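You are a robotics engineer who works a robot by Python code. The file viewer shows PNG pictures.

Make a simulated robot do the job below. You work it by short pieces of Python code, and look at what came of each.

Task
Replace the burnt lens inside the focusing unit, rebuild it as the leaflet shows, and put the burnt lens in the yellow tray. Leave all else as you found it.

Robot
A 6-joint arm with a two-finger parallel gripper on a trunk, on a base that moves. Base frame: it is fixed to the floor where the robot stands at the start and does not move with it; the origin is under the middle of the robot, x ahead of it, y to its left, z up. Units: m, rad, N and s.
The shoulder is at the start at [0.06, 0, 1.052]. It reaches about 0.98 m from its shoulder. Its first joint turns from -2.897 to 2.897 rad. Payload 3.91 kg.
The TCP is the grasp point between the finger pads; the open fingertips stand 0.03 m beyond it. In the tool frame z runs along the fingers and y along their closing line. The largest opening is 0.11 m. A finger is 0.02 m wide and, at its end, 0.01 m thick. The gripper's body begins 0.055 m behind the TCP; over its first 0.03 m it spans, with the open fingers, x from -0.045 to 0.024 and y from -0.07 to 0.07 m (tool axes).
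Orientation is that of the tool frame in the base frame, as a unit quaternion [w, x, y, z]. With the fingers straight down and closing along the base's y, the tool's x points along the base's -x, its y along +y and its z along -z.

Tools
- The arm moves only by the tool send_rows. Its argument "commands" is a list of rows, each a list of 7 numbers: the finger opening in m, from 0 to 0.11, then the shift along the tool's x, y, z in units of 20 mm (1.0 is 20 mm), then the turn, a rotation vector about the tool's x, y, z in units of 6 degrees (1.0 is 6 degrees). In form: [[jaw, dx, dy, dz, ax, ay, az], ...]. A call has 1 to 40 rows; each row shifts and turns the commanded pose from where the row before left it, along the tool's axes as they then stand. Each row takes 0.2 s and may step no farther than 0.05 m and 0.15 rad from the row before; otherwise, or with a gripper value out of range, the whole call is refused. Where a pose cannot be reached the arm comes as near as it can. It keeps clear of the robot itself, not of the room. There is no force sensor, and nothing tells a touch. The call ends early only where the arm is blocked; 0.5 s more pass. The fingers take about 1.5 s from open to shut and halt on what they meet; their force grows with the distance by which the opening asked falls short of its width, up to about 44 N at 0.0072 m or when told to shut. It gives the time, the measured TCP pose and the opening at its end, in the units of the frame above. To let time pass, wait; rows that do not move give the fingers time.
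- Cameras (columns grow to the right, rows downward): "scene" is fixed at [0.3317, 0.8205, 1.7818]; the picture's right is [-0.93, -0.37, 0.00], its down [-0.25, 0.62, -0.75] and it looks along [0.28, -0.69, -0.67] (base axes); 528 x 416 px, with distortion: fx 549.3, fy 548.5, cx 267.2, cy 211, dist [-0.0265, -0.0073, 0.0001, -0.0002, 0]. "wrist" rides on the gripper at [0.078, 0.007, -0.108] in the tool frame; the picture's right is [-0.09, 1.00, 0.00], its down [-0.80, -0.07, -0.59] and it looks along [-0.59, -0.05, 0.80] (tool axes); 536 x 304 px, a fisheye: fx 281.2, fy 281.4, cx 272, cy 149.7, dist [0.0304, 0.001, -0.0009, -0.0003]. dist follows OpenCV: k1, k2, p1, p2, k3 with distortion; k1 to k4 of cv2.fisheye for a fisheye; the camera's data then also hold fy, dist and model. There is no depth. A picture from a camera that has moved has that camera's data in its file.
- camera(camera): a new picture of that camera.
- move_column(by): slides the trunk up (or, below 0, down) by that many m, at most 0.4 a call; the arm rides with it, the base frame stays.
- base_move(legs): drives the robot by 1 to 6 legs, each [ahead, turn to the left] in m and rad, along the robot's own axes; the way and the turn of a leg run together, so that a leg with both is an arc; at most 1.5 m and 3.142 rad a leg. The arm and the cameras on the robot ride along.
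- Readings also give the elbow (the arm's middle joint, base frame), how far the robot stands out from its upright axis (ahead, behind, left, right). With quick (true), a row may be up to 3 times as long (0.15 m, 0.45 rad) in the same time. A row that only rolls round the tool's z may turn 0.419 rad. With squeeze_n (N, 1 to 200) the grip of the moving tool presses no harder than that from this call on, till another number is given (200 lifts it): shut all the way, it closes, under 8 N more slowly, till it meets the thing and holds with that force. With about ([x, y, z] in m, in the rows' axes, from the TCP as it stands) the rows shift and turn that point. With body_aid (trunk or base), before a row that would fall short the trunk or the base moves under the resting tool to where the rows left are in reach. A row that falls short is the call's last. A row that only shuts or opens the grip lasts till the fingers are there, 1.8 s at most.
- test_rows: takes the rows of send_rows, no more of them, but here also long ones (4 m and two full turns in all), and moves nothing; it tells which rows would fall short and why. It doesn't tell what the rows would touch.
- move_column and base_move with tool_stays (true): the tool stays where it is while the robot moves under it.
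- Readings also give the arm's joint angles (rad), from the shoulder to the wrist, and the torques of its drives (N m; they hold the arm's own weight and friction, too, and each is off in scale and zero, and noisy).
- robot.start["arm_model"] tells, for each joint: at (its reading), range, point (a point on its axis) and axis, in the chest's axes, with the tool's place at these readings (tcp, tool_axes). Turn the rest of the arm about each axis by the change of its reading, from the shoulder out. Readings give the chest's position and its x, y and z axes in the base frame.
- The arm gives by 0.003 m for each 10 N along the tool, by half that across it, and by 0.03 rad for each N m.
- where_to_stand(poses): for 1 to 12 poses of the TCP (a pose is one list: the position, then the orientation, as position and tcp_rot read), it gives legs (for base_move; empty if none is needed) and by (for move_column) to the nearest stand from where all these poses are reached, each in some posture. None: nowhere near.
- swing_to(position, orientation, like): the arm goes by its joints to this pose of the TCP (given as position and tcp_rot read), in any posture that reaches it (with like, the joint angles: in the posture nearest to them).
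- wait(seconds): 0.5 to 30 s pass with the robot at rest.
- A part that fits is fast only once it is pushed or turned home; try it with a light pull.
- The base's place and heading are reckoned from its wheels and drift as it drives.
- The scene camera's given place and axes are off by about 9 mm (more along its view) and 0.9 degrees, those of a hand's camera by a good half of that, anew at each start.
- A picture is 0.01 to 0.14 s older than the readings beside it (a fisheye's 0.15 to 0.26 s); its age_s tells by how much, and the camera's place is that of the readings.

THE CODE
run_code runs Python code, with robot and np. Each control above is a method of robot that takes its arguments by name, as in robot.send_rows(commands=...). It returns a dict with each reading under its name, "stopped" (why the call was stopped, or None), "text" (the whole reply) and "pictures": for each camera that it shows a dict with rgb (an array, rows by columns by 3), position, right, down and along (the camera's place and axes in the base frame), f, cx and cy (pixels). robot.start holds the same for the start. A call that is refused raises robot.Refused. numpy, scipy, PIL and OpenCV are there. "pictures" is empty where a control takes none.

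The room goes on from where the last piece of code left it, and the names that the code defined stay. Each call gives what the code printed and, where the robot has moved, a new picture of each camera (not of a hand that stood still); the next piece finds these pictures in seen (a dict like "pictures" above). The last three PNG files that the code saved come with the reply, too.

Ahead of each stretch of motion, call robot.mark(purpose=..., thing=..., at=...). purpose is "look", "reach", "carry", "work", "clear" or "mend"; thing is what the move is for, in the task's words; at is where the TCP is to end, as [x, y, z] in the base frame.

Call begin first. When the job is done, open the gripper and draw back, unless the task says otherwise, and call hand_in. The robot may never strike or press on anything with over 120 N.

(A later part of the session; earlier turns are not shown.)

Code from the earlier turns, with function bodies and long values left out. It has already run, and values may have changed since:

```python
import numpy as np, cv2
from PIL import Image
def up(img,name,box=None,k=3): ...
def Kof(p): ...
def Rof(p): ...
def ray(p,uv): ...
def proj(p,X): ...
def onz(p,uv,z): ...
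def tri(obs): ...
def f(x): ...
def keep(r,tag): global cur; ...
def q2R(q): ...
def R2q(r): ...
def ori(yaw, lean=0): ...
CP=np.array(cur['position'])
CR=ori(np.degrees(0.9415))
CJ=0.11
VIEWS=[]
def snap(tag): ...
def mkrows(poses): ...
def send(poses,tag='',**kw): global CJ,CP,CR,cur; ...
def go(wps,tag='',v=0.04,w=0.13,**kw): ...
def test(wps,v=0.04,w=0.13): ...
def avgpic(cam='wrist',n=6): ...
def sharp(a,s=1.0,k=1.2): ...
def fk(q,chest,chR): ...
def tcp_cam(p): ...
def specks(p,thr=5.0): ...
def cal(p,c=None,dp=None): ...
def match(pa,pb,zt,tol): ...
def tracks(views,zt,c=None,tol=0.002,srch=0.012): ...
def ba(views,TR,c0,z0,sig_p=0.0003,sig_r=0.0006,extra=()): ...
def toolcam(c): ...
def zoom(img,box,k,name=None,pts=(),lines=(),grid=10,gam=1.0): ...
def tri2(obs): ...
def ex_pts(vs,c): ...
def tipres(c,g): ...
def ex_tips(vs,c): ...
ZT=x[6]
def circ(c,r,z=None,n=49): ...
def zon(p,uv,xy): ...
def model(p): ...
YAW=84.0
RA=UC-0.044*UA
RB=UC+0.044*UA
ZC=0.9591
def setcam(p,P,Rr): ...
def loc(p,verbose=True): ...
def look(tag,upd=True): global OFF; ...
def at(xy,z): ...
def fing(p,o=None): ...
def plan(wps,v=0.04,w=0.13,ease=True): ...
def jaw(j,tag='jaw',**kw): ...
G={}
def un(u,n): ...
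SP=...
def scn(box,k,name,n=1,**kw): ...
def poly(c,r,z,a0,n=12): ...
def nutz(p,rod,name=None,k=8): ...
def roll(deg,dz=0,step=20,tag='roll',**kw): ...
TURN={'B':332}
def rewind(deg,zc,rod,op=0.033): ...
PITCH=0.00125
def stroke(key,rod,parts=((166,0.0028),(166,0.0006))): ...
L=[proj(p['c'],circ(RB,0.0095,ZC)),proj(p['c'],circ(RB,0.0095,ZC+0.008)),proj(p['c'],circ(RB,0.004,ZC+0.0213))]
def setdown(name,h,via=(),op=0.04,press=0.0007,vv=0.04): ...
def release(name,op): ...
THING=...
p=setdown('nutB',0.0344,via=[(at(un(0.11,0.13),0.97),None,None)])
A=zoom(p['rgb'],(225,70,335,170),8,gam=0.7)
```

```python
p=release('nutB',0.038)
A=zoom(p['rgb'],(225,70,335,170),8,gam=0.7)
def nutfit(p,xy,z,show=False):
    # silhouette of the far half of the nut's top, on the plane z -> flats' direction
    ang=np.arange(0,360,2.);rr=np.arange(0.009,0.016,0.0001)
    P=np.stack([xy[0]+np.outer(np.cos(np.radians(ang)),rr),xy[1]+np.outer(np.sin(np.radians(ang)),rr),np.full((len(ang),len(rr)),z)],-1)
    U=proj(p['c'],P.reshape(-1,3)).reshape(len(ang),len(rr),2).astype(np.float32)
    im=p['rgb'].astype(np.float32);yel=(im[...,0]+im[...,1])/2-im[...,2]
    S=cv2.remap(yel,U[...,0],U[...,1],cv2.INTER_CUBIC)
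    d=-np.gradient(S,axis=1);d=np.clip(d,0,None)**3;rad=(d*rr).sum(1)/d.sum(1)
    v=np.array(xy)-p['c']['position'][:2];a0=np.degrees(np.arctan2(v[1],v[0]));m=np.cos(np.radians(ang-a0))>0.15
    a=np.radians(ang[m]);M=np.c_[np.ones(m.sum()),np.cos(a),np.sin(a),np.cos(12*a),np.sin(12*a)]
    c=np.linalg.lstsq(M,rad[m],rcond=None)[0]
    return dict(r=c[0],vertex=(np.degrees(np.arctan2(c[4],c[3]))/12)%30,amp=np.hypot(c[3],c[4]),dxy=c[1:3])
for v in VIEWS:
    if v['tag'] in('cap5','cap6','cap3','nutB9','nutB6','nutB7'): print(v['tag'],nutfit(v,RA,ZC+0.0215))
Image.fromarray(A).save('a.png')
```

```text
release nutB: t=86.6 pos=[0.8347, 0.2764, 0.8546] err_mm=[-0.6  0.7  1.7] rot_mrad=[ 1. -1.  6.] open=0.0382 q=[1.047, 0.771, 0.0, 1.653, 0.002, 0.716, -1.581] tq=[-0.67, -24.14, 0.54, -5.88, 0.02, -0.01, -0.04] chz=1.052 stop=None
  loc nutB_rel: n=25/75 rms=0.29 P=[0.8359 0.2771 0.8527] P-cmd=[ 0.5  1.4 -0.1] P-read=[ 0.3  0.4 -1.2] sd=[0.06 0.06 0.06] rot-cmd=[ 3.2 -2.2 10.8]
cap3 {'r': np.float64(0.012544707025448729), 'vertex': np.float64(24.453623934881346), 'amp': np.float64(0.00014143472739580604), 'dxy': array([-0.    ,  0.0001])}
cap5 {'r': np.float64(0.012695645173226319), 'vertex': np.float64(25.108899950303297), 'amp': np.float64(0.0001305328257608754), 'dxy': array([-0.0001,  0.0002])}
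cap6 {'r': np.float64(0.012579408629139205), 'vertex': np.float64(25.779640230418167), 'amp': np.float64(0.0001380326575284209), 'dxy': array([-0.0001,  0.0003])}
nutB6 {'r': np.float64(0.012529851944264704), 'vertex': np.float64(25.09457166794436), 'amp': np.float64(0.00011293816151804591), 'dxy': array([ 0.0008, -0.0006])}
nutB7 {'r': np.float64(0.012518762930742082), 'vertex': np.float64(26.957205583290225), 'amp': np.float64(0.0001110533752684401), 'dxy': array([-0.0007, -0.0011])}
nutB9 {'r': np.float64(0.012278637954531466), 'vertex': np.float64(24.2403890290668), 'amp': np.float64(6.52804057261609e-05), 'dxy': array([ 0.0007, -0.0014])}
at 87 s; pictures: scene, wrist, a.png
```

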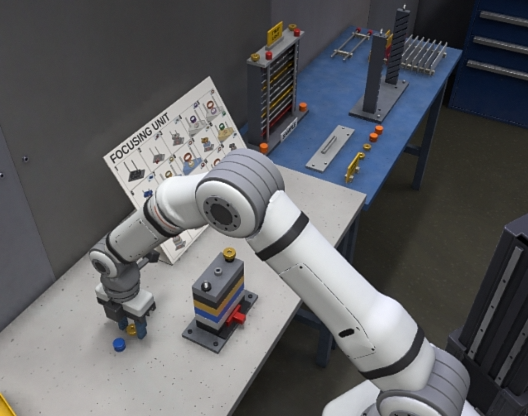

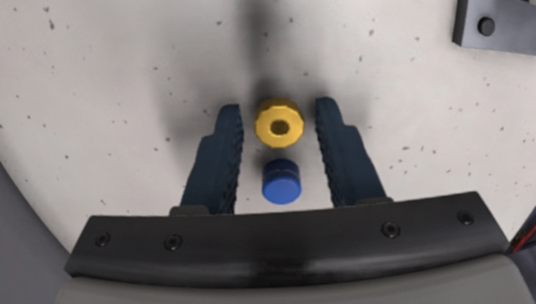

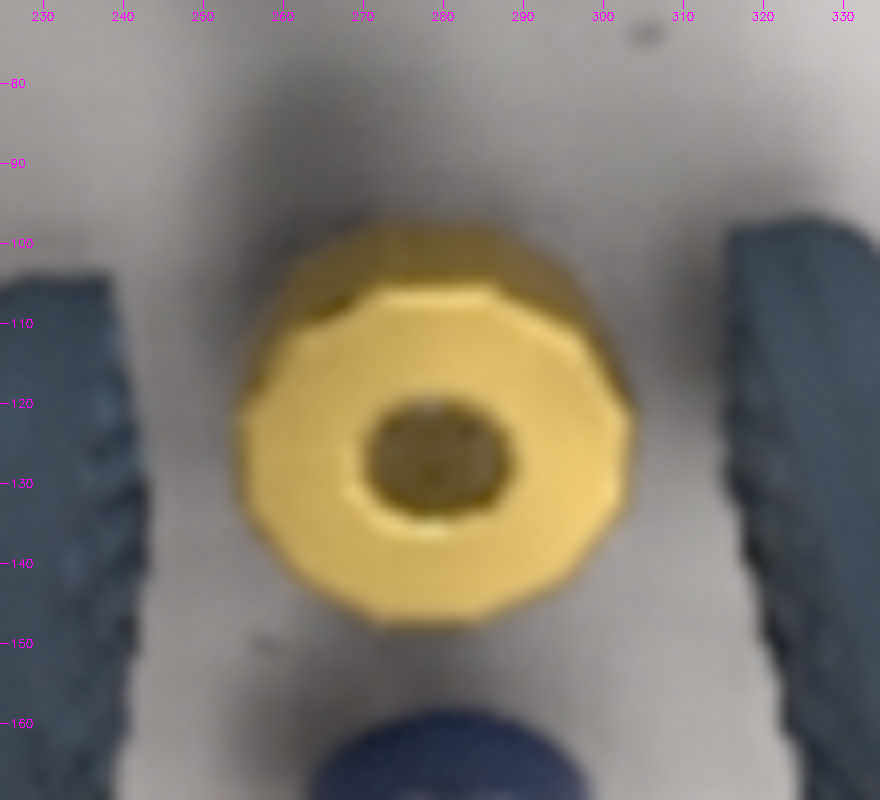

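```python
robot.mark(purpose='reach',thing=THING['nutA'],at=[*RA,1.0])
OFF=np.array([0.0003,0.0012,0.0])
send(plan([(CP+[0,0,0.03],None,None),(at(un(0.10,0.125),0.98),ori(20),None),(at(un(0.02,0.06),1.04),ori(-75),None),(at(RA,1.036),ori(-160),None),(at(RA,1.02),ori(-171),0.036)],v=[0.03,0.04,0.04,0.03,0.012],w=0.29),'to nutA',quick=True)
p=look('nutA1')
A=nutz(p,RA)
go([(at(RA,1.0003),None,0.034)],'down nutA',v=0.012)
p=look('nutA2',upd=False)
Image.fromarray(np.hstack([A,nutz(p,RA)])).save('a.png')
```

```text
to nutA: t=90.8 pos=[0.6782, 0.1233, 1.019] err_mm=[ 0.1  0.6 -1. ] rot_mrad=[-0.  2.  7.] open=0.0361 q=[1.414, 0.304, 0.0, 1.932, -0.002, 0.908, 2.505] tq=[-0.47, -16.43, 0.22, -6.63, -0.07, -0.03, -0.11] chz=1.052 stop=None
  loc nutA1: n=50/114 rms=0.13 P=[0.679  0.1226 1.0191] P-cmd=[ 0.9 -0.2 -0.9] P-read=[ 0.4 -1.2  0.5] sd=[0.21 0.17 0.06] rot-cmd=[-0.5  3.7 10.5]
down nutA: t=92.1 pos=[0.6788, 0.1254, 1.002] err_mm=[1.3 1.3 0.8] rot_mrad=[-0.  2.  7.] open=0.0342 q=[1.412, 0.325, 0.0, 1.957, -0.002, 0.862, 2.508] tq=[-0.52, -16.42, 0.23, -7.24, 0.08, -0.05, -0.09] chz=1.052 stop=None
  loc nutA2: n=47/113 rms=0.14 P=[0.6789 0.1241 1.0015] P-cmd=[ 1.4 -0.   0.3] P-read=[ 0.1 -1.2 -0.3] sd=[0.2  0.17 0.06] rot-cmd=[-1.   4.2 11.4]
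at 92 s; pictures: scene, wrist, a.png
```

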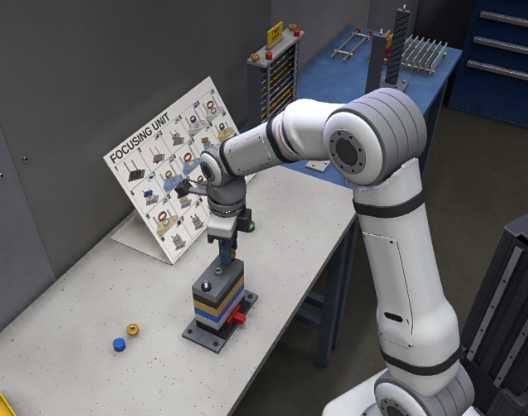

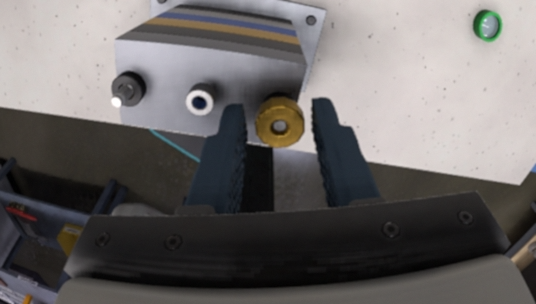

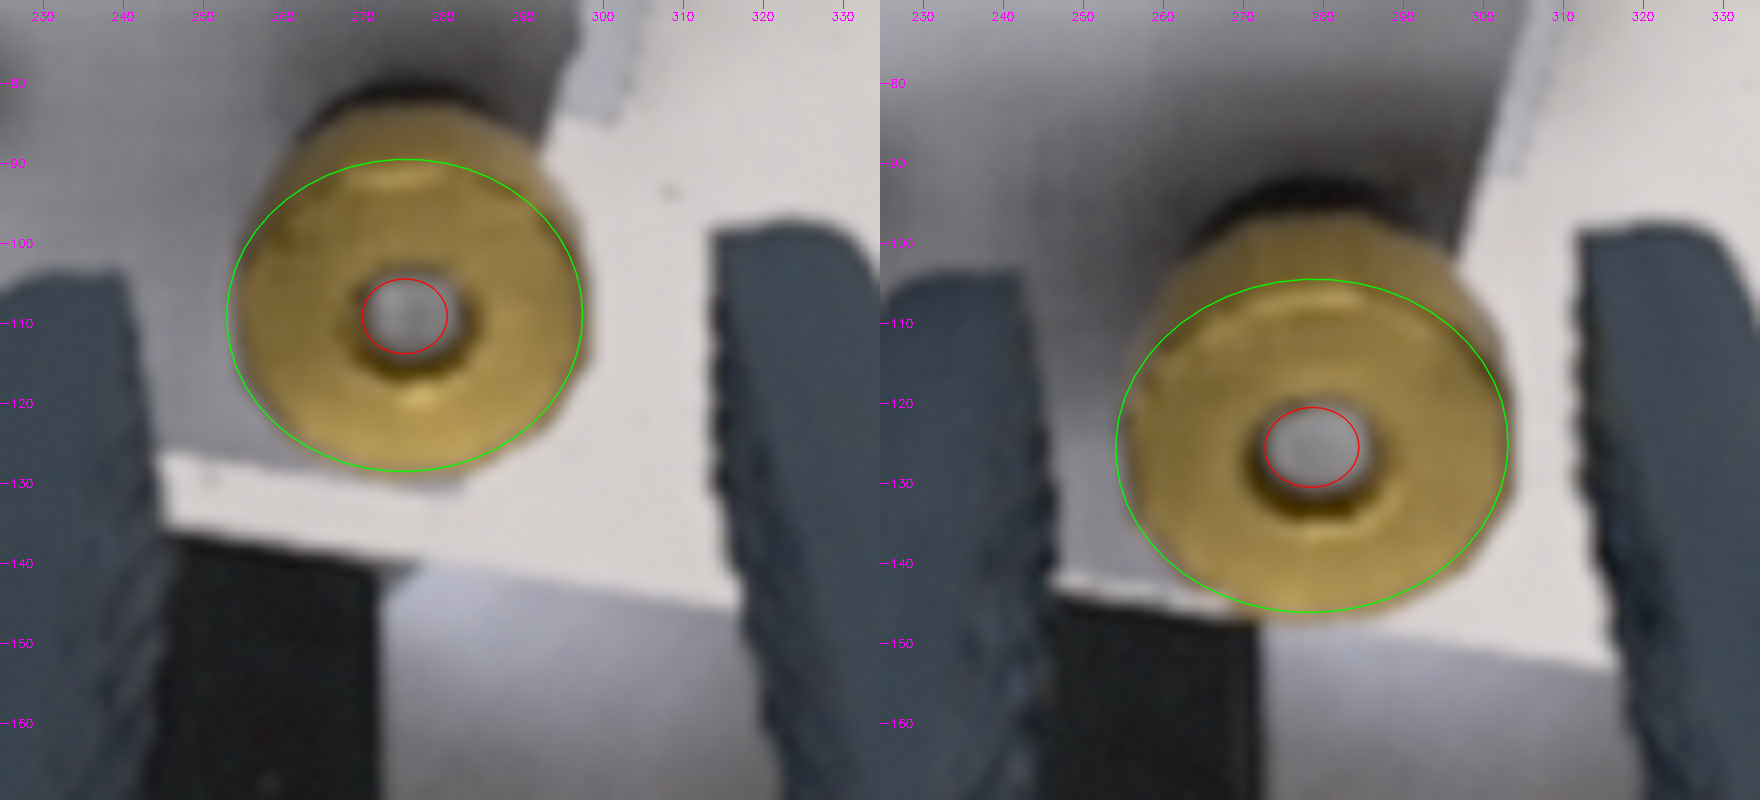

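```python
robot.mark(purpose='work',thing=THING['nutA'],at=[*RA,1.006])
TURN['A']=0;z0=CP[2]-0.0005
def rewind(deg,zc,rod=None,op=0.033):
    if abs(zc-CP[2])>0.0012: send([(np.array([CP[0],CP[1],zc]),CR,CJ),(np.array([CP[0],CP[1],zc]),CR,op)],'open')
    else: jaw(op,'open')
    roll(deg,zc-CP[2],step=23.4,tag='rewind')
for i in range(4):
    if i: rewind(-300,z0+TURN['A']/360*PITCH)
    jaw(0.0,'grip')
    roll(300,300/360*PITCH+0.0003,step=23);TURN['A']+=300
    p=look('nutA_%d'%TURN['A'],upd=False)
    if i==0: A=nutz(p,RA)
Image.fromarray(np.hstack([A,nutz(p,RA)])).save('a.png')
```

```text
grip: t=92.6 pos=[0.6786, 0.1246, 1.0015] err_mm=[1.1 0.5 0.3] rot_mrad=[0. 0. 7.] open=0.0236 q=[1.412, 0.325, 0.0, 1.955, -0.003, 0.86, 2.506] tq=[-1.21, -16.39, 0.63, -6.59, 0.6, 0.43, -0.05] chz=1.052 stop=None
roll: t=96.2 pos=[0.6771, 0.1242, 1.0029] err_mm=[-0.4  0.1  0.4] rot_mrad=[-4.  2.  8.] open=0.0231 q=[1.412, 0.325, 0.0, 1.955, -0.003, 0.866, -2.726] tq=[-1.5, -16.65, 0.49, -5.98, 0.2, 0.45, -0.08] chz=1.052 stop=None
  loc nutA_300: n=58/121 rms=0.15 P=[0.6784 0.1235 1.0027] P-cmd=[ 0.9 -0.6  0.2] P-read=[ 0.8 -0.8  0. ] sd=[0.17 0.12 0.29] rot-cmd=[-0.8  6.2 -2.1]
open: t=96.7 pos=[0.6763, 0.1268, 1.0036] err_mm=[-1.2  2.7  1.1] rot_mrad=[-1.  3.  8.] open=0.0333 q=[1.412, 0.323, 0.0, 1.957, -0.005, 0.864, -2.726] tq=[-0.72, -17.32, 0.52, -6.44, 0.13, -0.1, -0.14] chz=1.052 stop=None
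rewind: t=100.0 pos=[0.6764, 0.1264, 1.0033] err_mm=[-1.1  2.3  1.6] rot_mrad=[-0.  2.  5.] open=0.0333 q=[1.414, 0.325, 0.0, 1.957, 0.0, 0.864, 2.508] tq=[-0.35, -17.1, 0.36, -6.83, 0.06, -0.05, -0.1] chz=1.052 stop=None
grip: t=100.8 pos=[0.6776, 0.1248, 1.002] err_mm=[0.1 0.7 0.3] rot_mrad=[-2.  2.  5.] open=0.0244 q=[1.414, 0.325, 0.0, 1.957, -0.002, 0.862, 2.508] tq=[-1.31, -16.52, 0.56, -6.32, 0.37, 0.22, -0.11] chz=1.052 stop=None
roll: t=104.3 pos=[0.677, 0.125, 1.0019] err_mm=[-0.5  0.9 -1.2] rot_mrad=[ 4. -2.  3.] open=0.0244 q=[1.415, 0.323, 0.0, 1.955, 0.002, 0.866, -2.731] tq=[-0.62, -17.35, 0.21, -7.72, 0.02, -0.19, -0.11] chz=1.052 stop=None
  loc nutA_600: n=57/116 rms=0.17 P=[0.6781 0.1236 1.0031] P-cmd=[ 0.6 -0.5 -0. ] P-read=[ 0.8 -1.6  0.8] sd=[0.17 0.14 0.29] rot-cmd=[  2.6   3.6 -10.1]
open: t=105.1 pos=[0.6781, 0.1249, 1.0038] err_mm=[0.6 0.8 0.7] rot_mrad=[ 4. -2.  3.] open=0.0336 q=[1.415, 0.323, 0.0, 1.953, 0.002, 0.867, -2.731] tq=[-0.51, -16.28, 0.54, -6.97, 0.05, 0.02, -0.06] chz=1.052 stop=None
rewind: t=108.6 pos=[0.6787, 0.1247, 1.003] err_mm=[1.2 0.6 0.2] rot_mrad=[2. 2. 5.] open=0.0336 q=[1.414, 0.325, 0.0, 1.953, 0.002, 0.867, 2.508] tq=[-0.71, -16.51, 0.26, -6.44, -0.03, -0.11, -0.05] chz=1.052 stop=None
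grip: t=109.3 pos=[0.6789, 0.1242, 1.0028] err_mm=[1.4 0.1 0. ] rot_mrad=[2. 2. 5.] open=0.0247 q=[1.414, 0.325, 0.0, 1.953, 0.0, 0.866, 2.508] tq=[-1.53, -16.59, 0.37, -6.46, 0.54, 0.42, -0.15] chz=1.052 stop=None
roll: t=112.9 pos=[0.6783, 0.1248, 1.0037] err_mm=[ 0.8  0.7 -0.4] rot_mrad=[-1. -2.  6.] open=0.0247 q=[1.414, 0.321, 0.0, 1.955, -0.002, 0.862, -2.731] tq=[-0.95, -17.58, 0.59, -7.06, 0.47, 0.29, -0.11] chz=1.052 stop=None
  loc nutA_900: n=55/99 rms=0.17 P=[0.6785 0.1231 1.0041] P-cmd=[ 1. -1. -0.] P-read=[ 0.7 -1.2  0.2] sd=[0.17 0.14 0.3 ] rot-cmd=[-1.6  0.8 -3. ]
open: t=113.6 pos=[0.677, 0.1253, 1.0046] err_mm=[-0.5  1.2  0.5] rot_mrad=[-1. -2.  8.] open=0.0325 q=[1.414, 0.319, 0.0, 1.957, 0.0, 0.864, -2.731] tq=[-0.6, -16.23, 0.24, -7.02, 0.04, -0.03, -0.02] chz=1.052 stop=None
rewind: t=117.1 pos=[0.6784, 0.1253, 1.0056] err_mm=[0.9 1.2 1.8] rot_mrad=[ 2. -4.  1.] open=0.0325 q=[1.414, 0.319, 0.0, 1.953, 0.003, 0.869, 2.508] tq=[-0.18, -16.97, 0.32, -6.36, 0.19, 0.05, -0.04] chz=1.052 stop=None
grip: t=117.6 pos=[0.6783, 0.1248, 1.0056] err_mm=[0.8 0.7 1.8] rot_mrad=[ 0. -4.  1.] open=0.0232 q=[1.415, 0.319, 0.0, 1.953, 0.002, 0.867, 2.508] tq=[-1.05, -16.71, 0.35, -6.56, 0.2, 0.09, -0.04] chz=1.052 stop=None
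roll: t=121.1 pos=[0.6783, 0.1238, 1.0075] err_mm=[ 0.8 -0.3  2.3] rot_mrad=[-2. -4.  6.] open=0.0232 q=[1.414, 0.316, 0.0, 1.953, -0.003, 0.869, -2.728] tq=[-1.1, -16.27, 0.48, -5.82, 0.37, 0.41, 0.01] chz=1.052 stop=None
  loc nutA_1200: n=58/114 rms=0.16 P=[0.6785 0.1232 1.0066] P-cmd=[ 1.  -0.9  1.4] P-read=[-0.1 -0.7  0.4] sd=[0.17 0.13 0.29] rot-cmd=[ -2.6   1.6 -28.5]
at 121 s; pictures: scene, wrist, a.png
```

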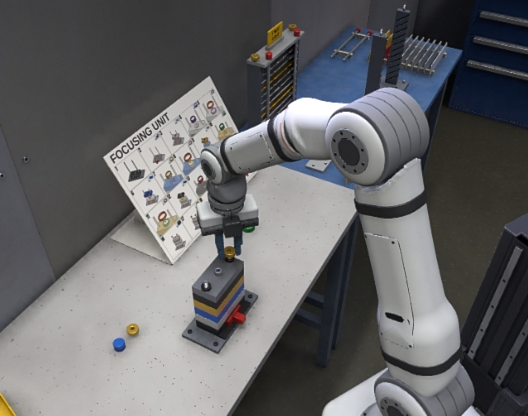

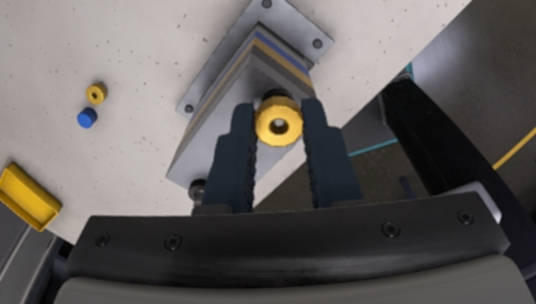

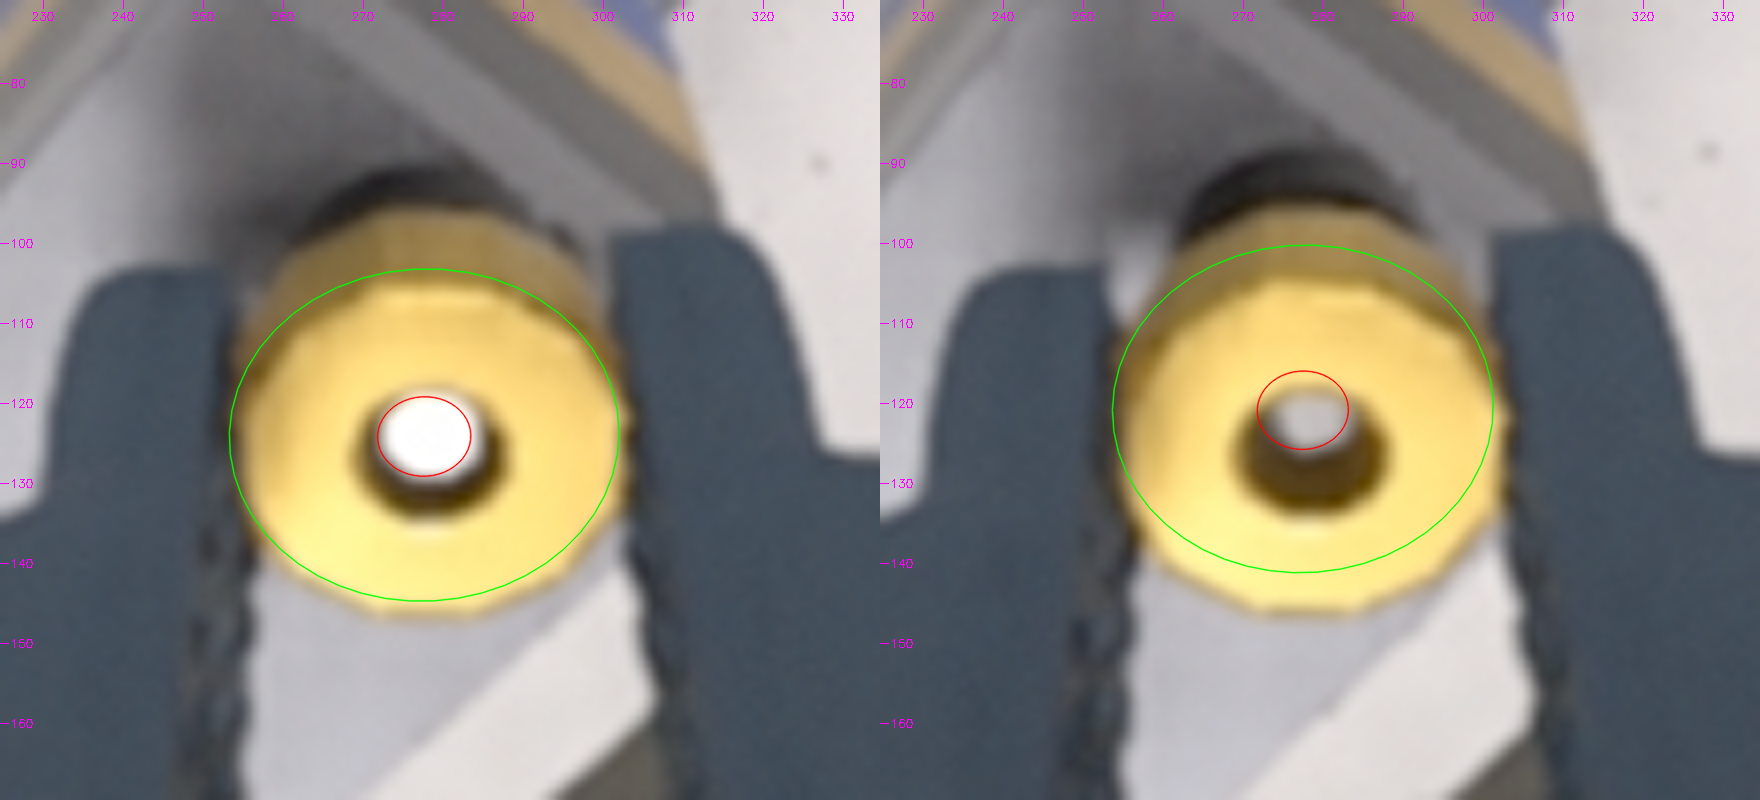

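```python
rewind(-300,1.0058)
jaw(0.0,'grip')
p=look('nutA_g5',upd=False);A=nutz(p,RA)
roll(255,0.005,step=23);TURN['A']+=255
p=look('nutA_%d'%TURN['A'],upd=False)
Image.fromarray(np.hstack([A,nutz(p,RA)])).save('a.png')
```

```text
open: t=121.8 pos=[0.6781, 0.1243, 1.0064] err_mm=[0.6 0.2 1.2] rot_mrad=[-3. -1.  3.] open=0.033 q=[1.414, 0.318, 0.0, 1.955, -0.003, 0.869, -2.726] tq=[-0.32, -16.3, 0.63, -7.06, 0.1, 0.02, -0.02] chz=1.052 stop=None
rewind: t=125.1 pos=[0.6782, 0.1272, 1.0056] err_mm=[ 0.7  3.1 -0.2] rot_mrad=[2. 0. 3.] open=0.033 q=[1.41, 0.316, 0.0, 1.957, 0.002, 0.871, 2.513] tq=[-0.58, -15.95, 0.23, -7.26, -0.05, 0.01, -0.1] chz=1.052 stop=None
grip: t=125.9 pos=[0.678, 0.1252, 1.0052] err_mm=[ 0.5  1.1 -0.6] rot_mrad=[-2. -0.  1.] open=0.0244 q=[1.412, 0.318, 0.0, 1.953, -0.002, 0.867, 2.513] tq=[-2.01, -16.49, 0.47, -5.01, 0.88, 0.89, -0.08] chz=1.0526 stop=None
  loc nutA_g5: n=48/127 rms=0.12 P=[0.6787 0.1236 1.0049] P-cmd=[ 1.2 -0.5 -0.9] P-read=[ 0.6 -1.3  0.4] sd=[0.2  0.17 0.06] rot-cmd=[-2.3  0.3  5.3]
roll: t=129.1 pos=[0.678, 0.1245, 1.0101] err_mm=[ 0.5  0.4 -0.7] rot_mrad=[ 1. -4.  4.] open=0.0244 q=[1.415, 0.309, 0.0, 1.951, 0.002, 0.874, -1.946] tq=[-1.31, -16.78, 0.3, -6.62, 0.44, 0.45, -0.05] chz=1.0528 stop=None
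  loc nutA_1455: n=43/98 rms=0.16 P=[0.6783 0.1239 1.0103] P-cmd=[ 0.9 -0.3 -0.5] P-read=[ 0.1 -1.1  0.6] sd=[0.19 0.25 0.37] rot-cmd=[-1.4  2.1 -0.2]
at 129 s; pictures: scene, wrist, a.png
```

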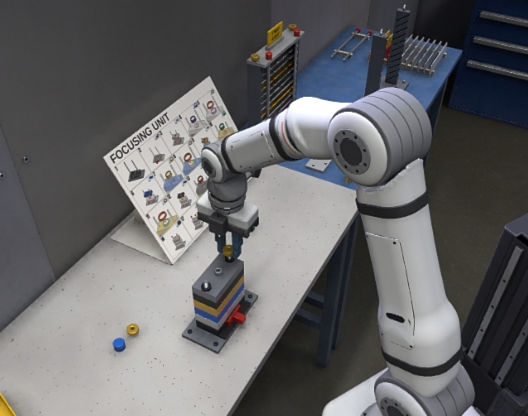

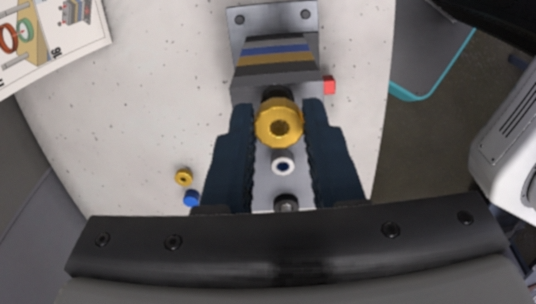

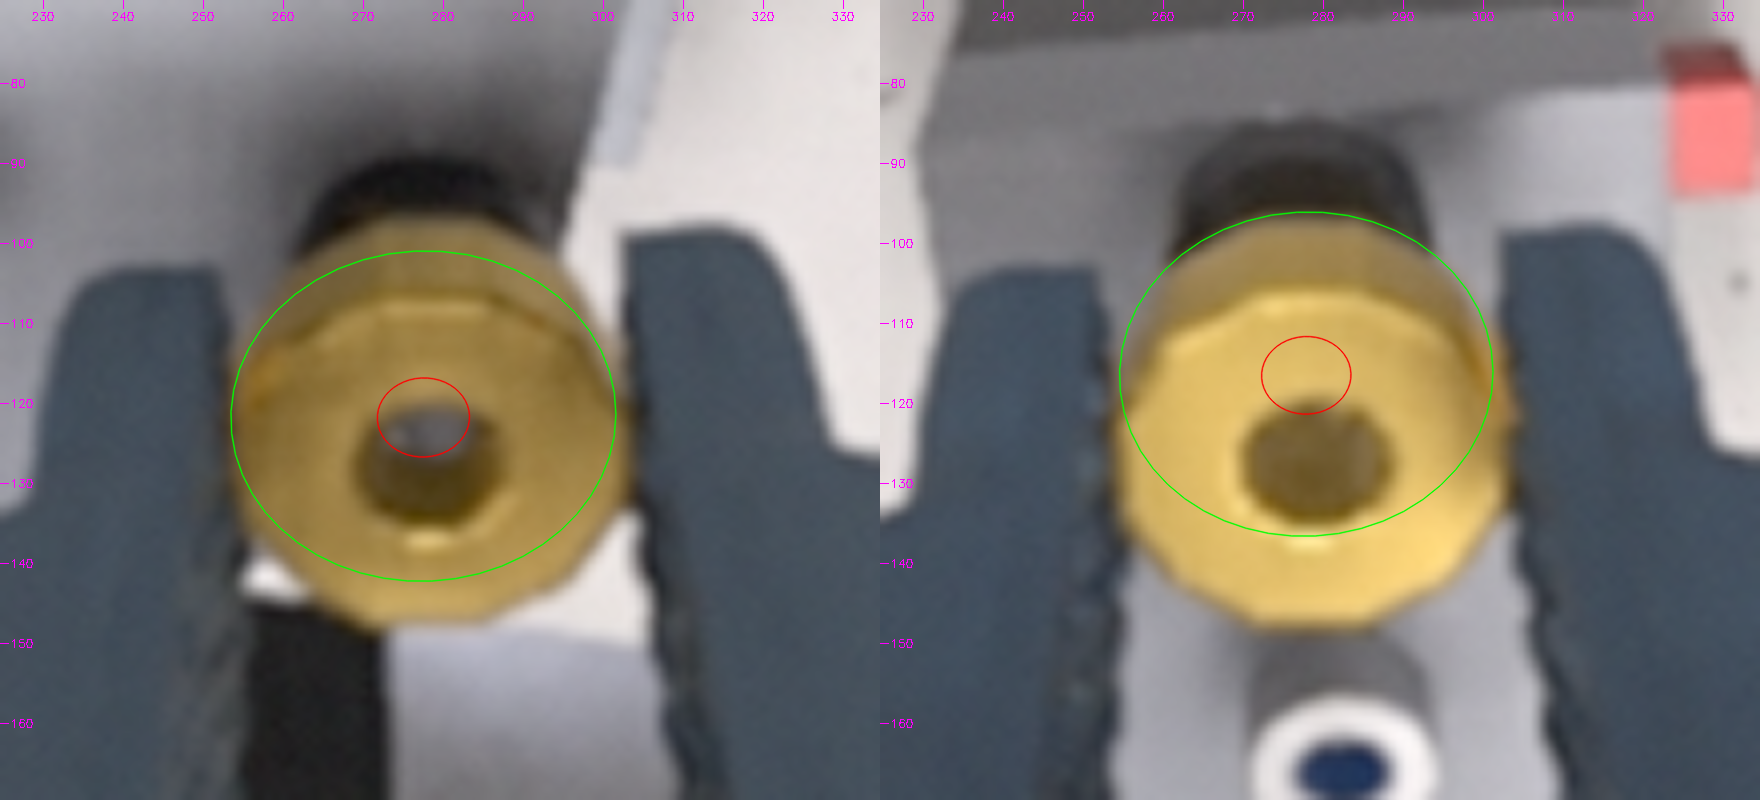

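```python
robot.mark(purpose='carry',thing=THING['nutA'],at=[*SP['nutA'],0.852])
up1=CP+[0,0,0.02]
OFF=np.array([0.0003,0.0012,0.0003])
go([(up1,None,None)],'lift',v=0.012) if 0 else None
def setdown(name,h,via=(),vv=None,press=0.0007):
    xy=SP[name];vv=vv or [0.04]*len(via)
    go(list(via)+[(at(xy,ZT+h+0.045),None,None),(at(xy,ZT+h+0.007),None,None)],'to spot',v=list(vv)+[0.04,0.02])
    p=look(name+'_above')
    go([(at(xy,ZT+h-press),None,None)],'set '+name,v=0.005)
    p=look(name+'_set',upd=False)
    return p
p=setdown('nutA',0.0332,via=[(up1,None,None),(at(un(0.0,0.07),1.03),None,None),(at(un(0.06,0.13),0.97),None,None)],vv=[0.012,0.035,0.04])
A=zoom(p['rgb'],(225,70,335,170),8,gam=0.7)
p=release('nutA',0.036)
Image.fromarray(np.hstack([A,zoom(p['rgb'],(225,70,335,170),8,gam=0.7)])).save('a.png')
```

```text
to spot: t=132.0 pos=[0.8286, 0.2329, 0.8601] err_mm=[-1.7  1.5  1.1] rot_mrad=[-1.  1.  3.] open=0.0244 q=[1.122, 0.764, 0.0, 1.649, 0.0, 0.728, -1.651] tq=[-0.61, -23.97, 0.33, -6.39, -0.02, -0.05, -0.07] chz=1.0517 stop=None
  loc nutA_above: n=21/81 rms=0.27 P=[0.8297 0.2335 0.8587] P-cmd=[-0.6  2.1 -0.4] P-read=[-0.2  0.4 -0.7] sd=[0.07 0.06 0.07] rot-cmd=[2.  1.3 7.2]
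set nutA: t=132.7 pos=[0.8304, 0.2314, 0.8538] err_mm=[-0.8  0.8  1.8] rot_mrad=[-1.  1.  3.] open=0.0244 q=[1.124, 0.775, 0.0, 1.646, 0.0, 0.721, -1.653] tq=[-0.27, -23.54, 0.43, -6.34, 0.01, 0.02, -0.07] chz=1.0517 stop=None
  loc nutA_set: n=15/70 rms=0.29 P=[0.8305 0.2326 0.8536] P-cmd=[-0.7  2.1  1.6] P-read=[-0.6  0.8  0. ] sd=[0.08 0.07 0.1 ] rot-cmd=[ 2.9 -0.4  6.9]
release nutA: t=133.3 pos=[0.8306, 0.2314, 0.8535] err_mm=[-0.6  0.8  1.5] rot_mrad=[-1.  1.  3.] open=0.0361 q=[1.124, 0.775, 0.0, 1.646, -0.002, 0.721, -1.651] tq=[-0.68, -23.32, 0.55, -6.39, 0.06, -0.04, -0.08] chz=1.0517 stop=None
  loc nutA_rel: n=15/64 rms=0.28 P=[0.8312 0.2322 0.8523] P-cmd=[-0.   1.7  0.4] P-read=[-0.1  0.5 -0.9] sd=[0.08 0.06 0.06] rot-cmd=[0.3 1.2 6.8]
at 133 s; pictures: scene, wrist, a.png
```

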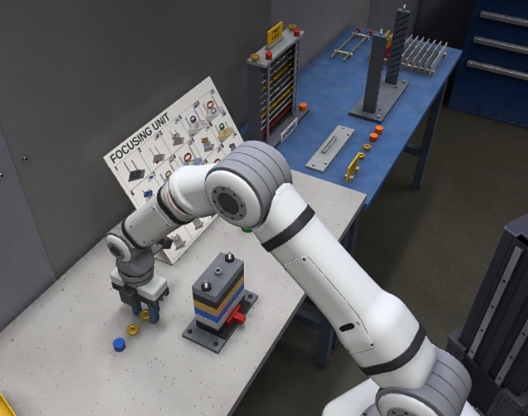

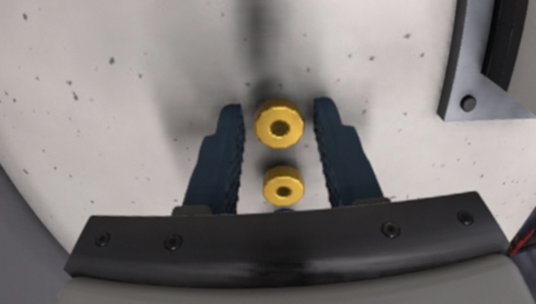

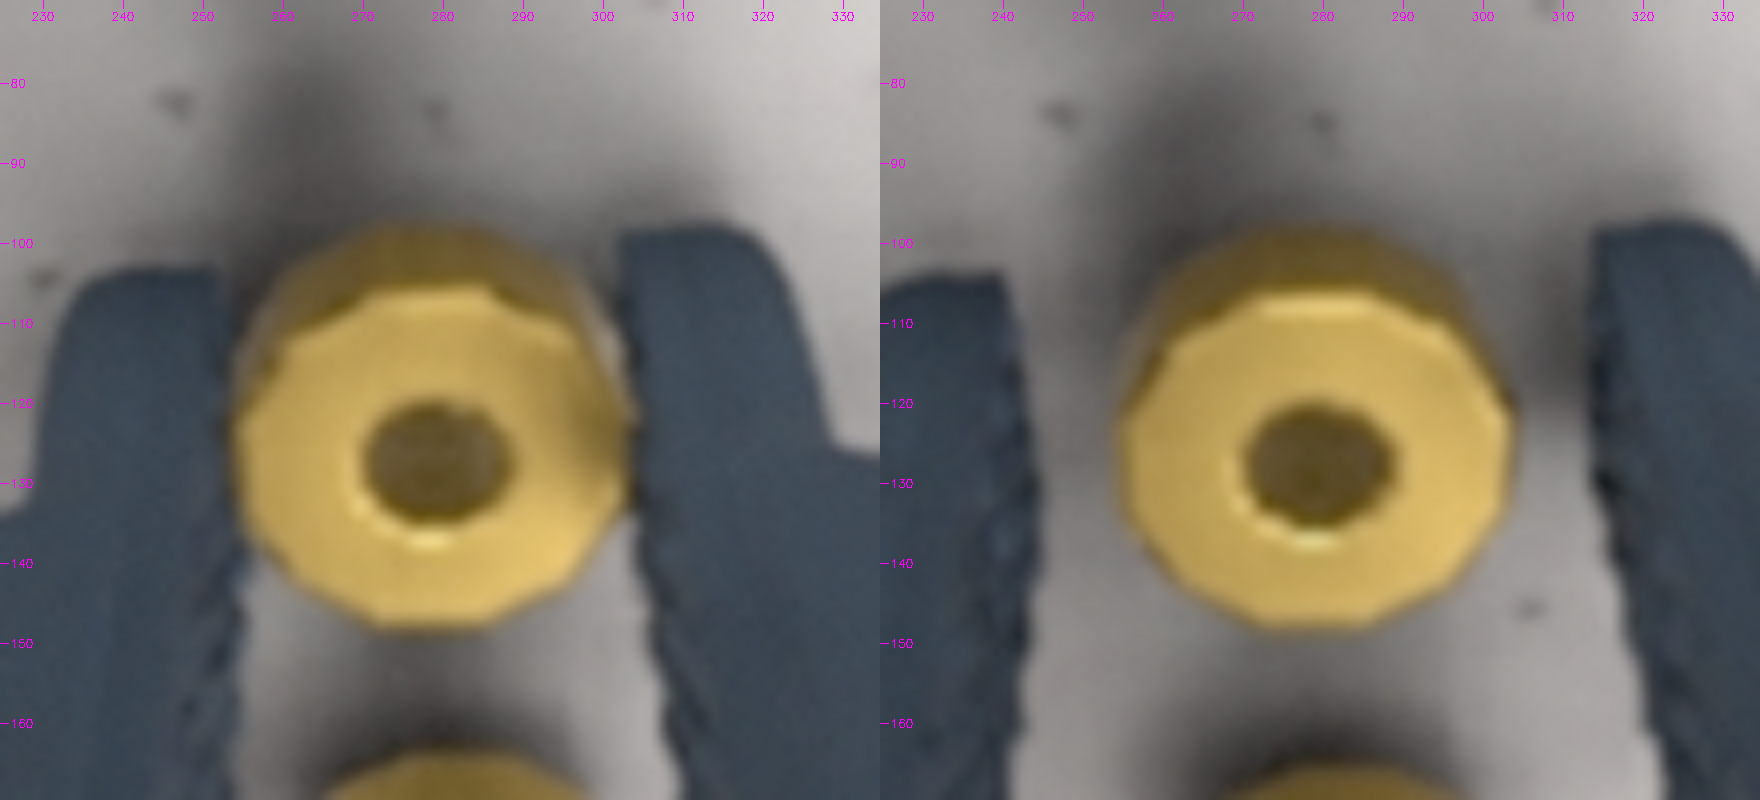

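```python
def wz(p,rod,name=None,k=8):
    c=p['c']
    return zoom(p['rgb'],(225,65,335,165),k,name,lines=[proj(c,circ(rod,0.010,ZC+0.007)),proj(c,circ(rod,0.0033,ZC+0.0213)),proj(c,circ(rod,0.010,ZC))],gam=0.6)
robot.mark(purpose='reach',thing=THING['wB'],at=[*RB,0.990])
OFF=np.array([0.0003,0.0012,0.0003])
go([(CP+[0,0,0.035],None,None),(at(un(0.07,0.11),0.985),None,None),(at(un(0.05,0.05),1.03),None,None),(at(RB,1.028),None,0.032),(at(RB,1.0),None,None)],'to wB',v=[0.03,0.04,0.04,0.03,0.015])
p=look('wB1');A=wz(p,RB)
go([(at(RB,ZC+0.0312),None,None)],'down wB',v=0.006)
p=look('wB2',upd=False)
Image.fromarray(np.hstack([A,wz(p,RB)])).save('a.png')
```

```text
to wB: t=136.0 pos=[0.6877, 0.2127, 1.0007] err_mm=[0.4 2.4 1. ] rot_mrad=[-0. -3.  4.] open=0.0321 q=[1.227, 0.278, 0.0, 2.033, 0.0, 0.829, -1.754] tq=[-0.49, -15.92, 0.33, -6.64, 0.05, -0.15, -0.05] chz=1.0517 stop=None
  loc wB1: n=48/103 rms=0.20 P=[0.6883 0.2121 1.0002] P-cmd=[1.  1.9 0.5] P-read=[ 0.1 -0.3 -0. ] sd=[0.15 0.19 0.2 ] rot-cmd=[ 0.3 -0.7  7.8]
down wB: t=137.2 pos=[0.6858, 0.2101, 0.9888] err_mm=[-0.8  0.5 -1. ] rot_mrad=[-0. -3.  4.] open=0.0321 q=[1.232, 0.293, 0.0, 2.046, 0.0, 0.801, -1.759] tq=[-1.07, -14.94, 0.53, -6.66, 0.03, 0.03, -0.02] chz=1.0518 stop=None
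  loc wB2: n=44/94 rms=0.19 P=[0.6872 0.2102 0.9903] P-cmd=[0.5 0.6 0.5] P-read=[ 0.2 -0.4  1.8] sd=[0.14 0.19 0.19] rot-cmd=[ 0.3 -2.2  8. ]
at 137 s; pictures: scene, wrist, a.png
```

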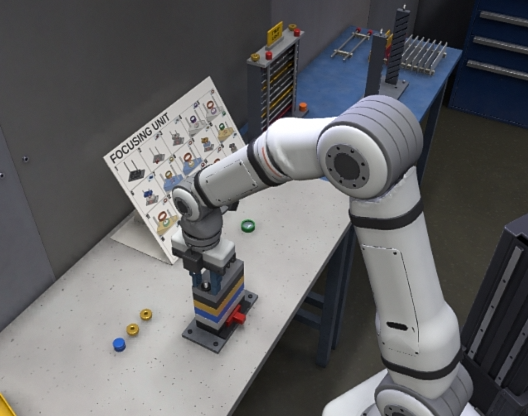

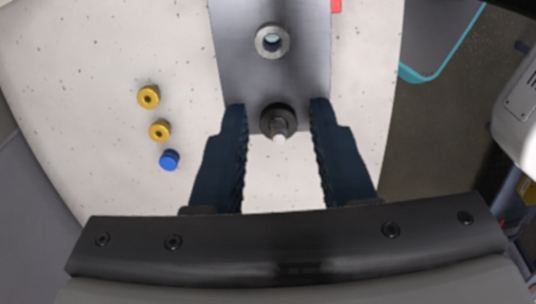

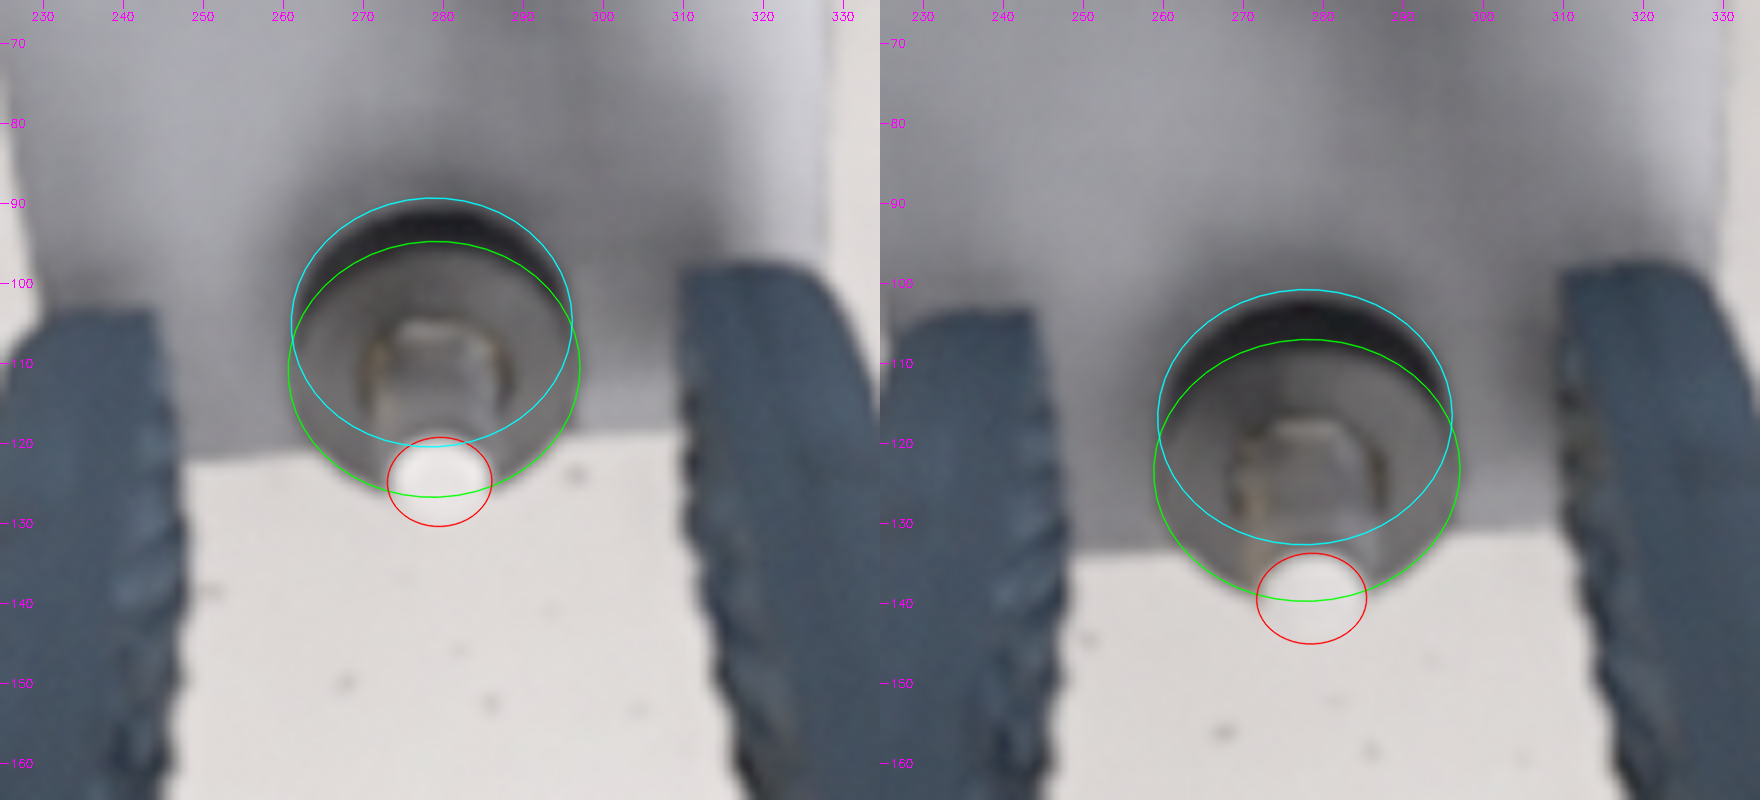

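```python
jaw(0.0,'grip wB',squeeze_n=18)
p=look('wB3',upd=False);A=wz(p,RB)
G['wB']=dict(P=p['P'].copy(),cp=CP.copy(),img=p['rgb'].copy(),open=p['open'],h=p['P'][2]-ZC)
robot.mark(purpose='carry',thing=THING['wB'],at=[*SP['wB'],0.850])
go([(CP+[0.0003,0.0006,0.031],None,None)],'lift wB',v=0.012)
p=look('wB4',upd=False)
Image.fromarray(np.hstack([A,wz(p,RB)])).save('a.png')
```

```text
grip wB: t=138.4 pos=[0.6859, 0.2101, 0.9889] err_mm=[-0.7  0.5 -0.9] rot_mrad=[-0. -3.  4.] open=0.0191 q=[1.232, 0.293, 0.0, 2.044, 0.0, 0.803, -1.759] tq=[-0.2, -15.39, 0.46, -6.56, 0.02, -0.01, -0.05] chz=1.0517 stop=None
  loc wB3: n=45/108 rms=0.22 P=[0.6872 0.2102 0.9898] P-cmd=[0.5 0.6 0. ] P-read=[ 0.1 -0.5  1.2] sd=[0.14 0.18 0.2 ] rot-cmd=[ 0.5 -1.7  7.7]
lift wB: t=139.7 pos=[0.6862, 0.2109, 1.0204] err_mm=[-0.7  0.7 -0.4] rot_mrad=[-0. -3.  4.] open=0.019 q=[1.23, 0.246, 0.0, 2.012, 0.0, 0.881, -1.759] tq=[-0.37, -15.08, 0.29, -7.18, 0.02, 0.0, -0.13] chz=1.0517 stop=None
  loc wB4: n=43/96 rms=0.14 P=[0.6868 0.2111 1.0197] P-cmd=[-0.1  0.9 -1. ] P-read=[-0.   0.3 -0.2] sd=[0.16 0.21 0.22] rot-cmd=[-0.3 -1.1  7.6]
at 140 s; pictures: scene, wrist, a.png
```

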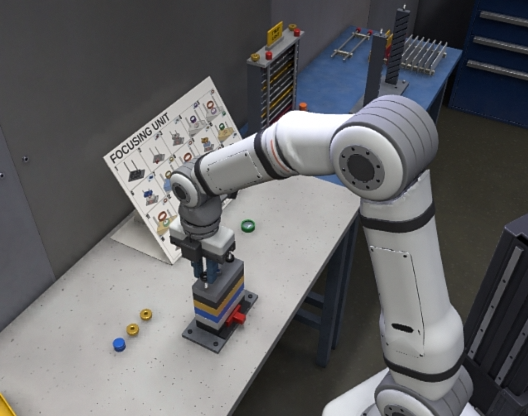

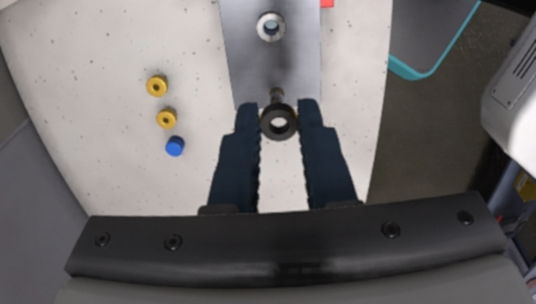

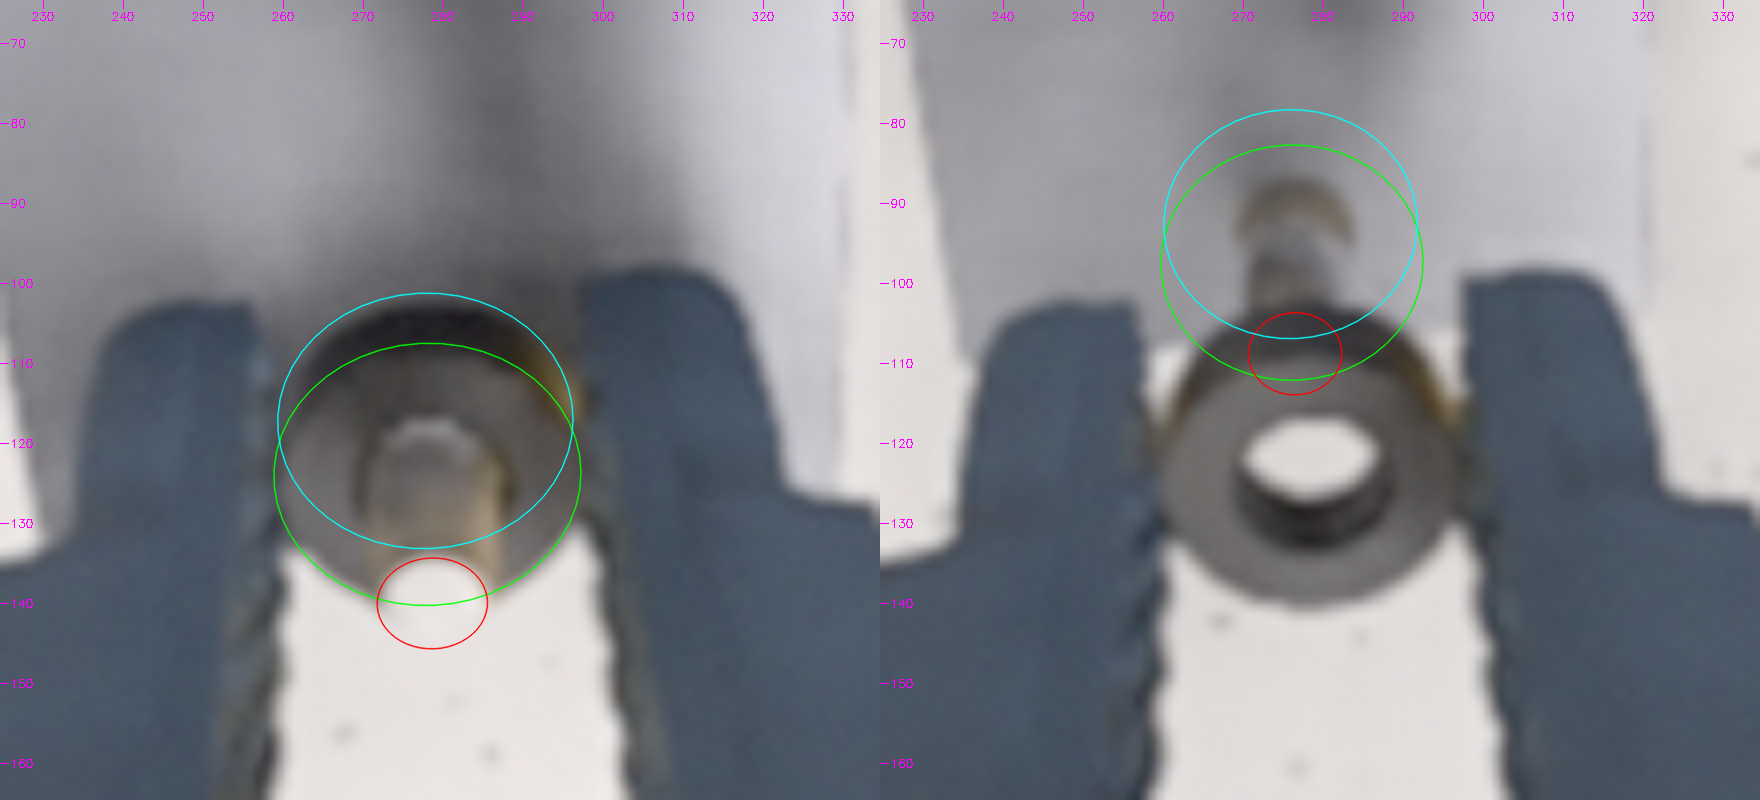

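```python
p=setdown('wB',G['wB']['h'],via=[(at(un(0.04,0.07),1.015),None,None),(at(un(0.036,0.13),0.96),None,None)],vv=[0.035,0.04],press=0.0004)
A=zoom(p['rgb'],(225,65,335,165),6,gam=0.7)
p=release('wB',0.032);B=zoom(p['rgb'],(225,65,335,165),6,gam=0.7)
robot.mark(purpose='reach',thing=THING['wA'],at=[*RA,0.990])
OFF=np.array([0.0003,0.0008,0.0003])
go([(CP+[0,0,0.035],None,None),(at(un(0.01,0.115),0.985),None,None),(at(un(-0.025,0.05),1.03),None,None),(at(RA,1.028),None,0.032),(at(RA,1.0),None,None)],'to wA',v=[0.03,0.04,0.04,0.03,0.015])
p=look('wA1')
go([(at(RA,ZC+0.0312),None,None)],'down wA',v=0.006)
p=look('wA2',upd=False)
Image.fromarray(np.hstack([A,B,wz(p,RA,k=6)])).save('a.png')
```

```text
to spot: t=142.1 pos=[0.8233, 0.1877, 0.8563] err_mm=[-1.6  1.7  0. ] rot_mrad=[-0. -3.  4.] open=0.019 q=[1.204, 0.775, 0.0, 1.634, 0.0, 0.73, -1.731] tq=[-0.51, -24.0, 0.59, -6.0, 0.05, -0.11, -0.05] chz=1.0517 stop=None
  loc wB_above: n=13/56 rms=0.22 P=[0.8244 0.1865 0.857 ] P-cmd=[-0.5  0.5  0.7] P-read=[ 0.7 -0.3  0.3] sd=[0.07 0.08 0.09] rot-cmd=[-0.9 -1.3  6.9]
set wB: t=143.1 pos=[0.8251, 0.1881, 0.8495] err_mm=[-1.3  0.8  0.8] rot_mrad=[-3.  0.  4.] open=0.019 q=[1.201, 0.791, 0.0, 1.627, -0.002, 0.723, -1.728] tq=[-1.81, -21.91, 0.38, -6.03, 0.36, -0.08, -0.03] chz=1.0518 stop=None
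  loc wB_set: n=14/55 rms=0.32 P=[0.8262 0.1876 0.8492] P-cmd=[-0.2  0.3  0.5] P-read=[ 0.2 -0.9 -0.8] sd=[0.08 0.08 0.09] rot-cmd=[-0.1 -1.   7.4]
release wB: t=143.9 pos=[0.8272, 0.189, 0.85] err_mm=[0.8 1.7 1.3] rot_mrad=[-2. -7.  4.] open=0.0317 q=[1.199, 0.791, 0.0, 1.625, -0.002, 0.719, -1.724] tq=[-0.63, -20.4, 0.38, -2.88, 0.23, 0.84, -0.14] chz=1.0517 stop=None
  loc wB_rel: n=13/49 rms=0.28 P=[0.8284 0.1886 0.8492] P-cmd=[2.  1.3 0.5] P-read=[ 0.6  0.  -1. ] sd=[0.07 0.08 0.08] rot-cmd=[-2.7 -4.6  6.7]
to wA: t=146.7 pos=[0.677, 0.1242, 0.9985] err_mm=[-1.1  1.1 -1.2] rot_mrad=[-4. -1.  4.] open=0.0323 q=[1.415, 0.33, 0.0, 1.96, 0.0, 0.85, -1.943] tq=[-0.79, -17.07, 0.54, -6.9, -0.04, 0.02, -0.02] chz=1.0517 stop=None
  loc wA1: n=37/86 rms=0.15 P=[0.6781 0.1231 1.0004] P-cmd=[-0.  -0.1  0.7] P-read=[ 0.1 -1.2  2. ] sd=[0.18 0.23 0.4 ] rot-cmd=[-0.8 -0.1  8.1]
down wA: t=147.6 pos=[0.6782, 0.1255, 0.9894] err_mm=[-0.2  1.5 -0.2] rot_mrad=[-4. -1.  4.] open=0.0323 q=[1.412, 0.342, 0.0, 1.969, 0.0, 0.829, -1.939] tq=[-0.81, -15.58, 0.16, -6.38, 0.02, 0.07, 0.0] chz=1.0518 stop=None
  loc wA2: n=37/86 rms=0.14 P=[0.6786 0.1251 0.9904] P-cmd=[0.2 1.1 0.7] P-read=[ 0.1 -0.9  0.8] sd=[0.16 0.22 0.36] rot-cmd=[-0.5 -0.   8.4]
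at 148 s; pictures: scene, wrist, a.png
```

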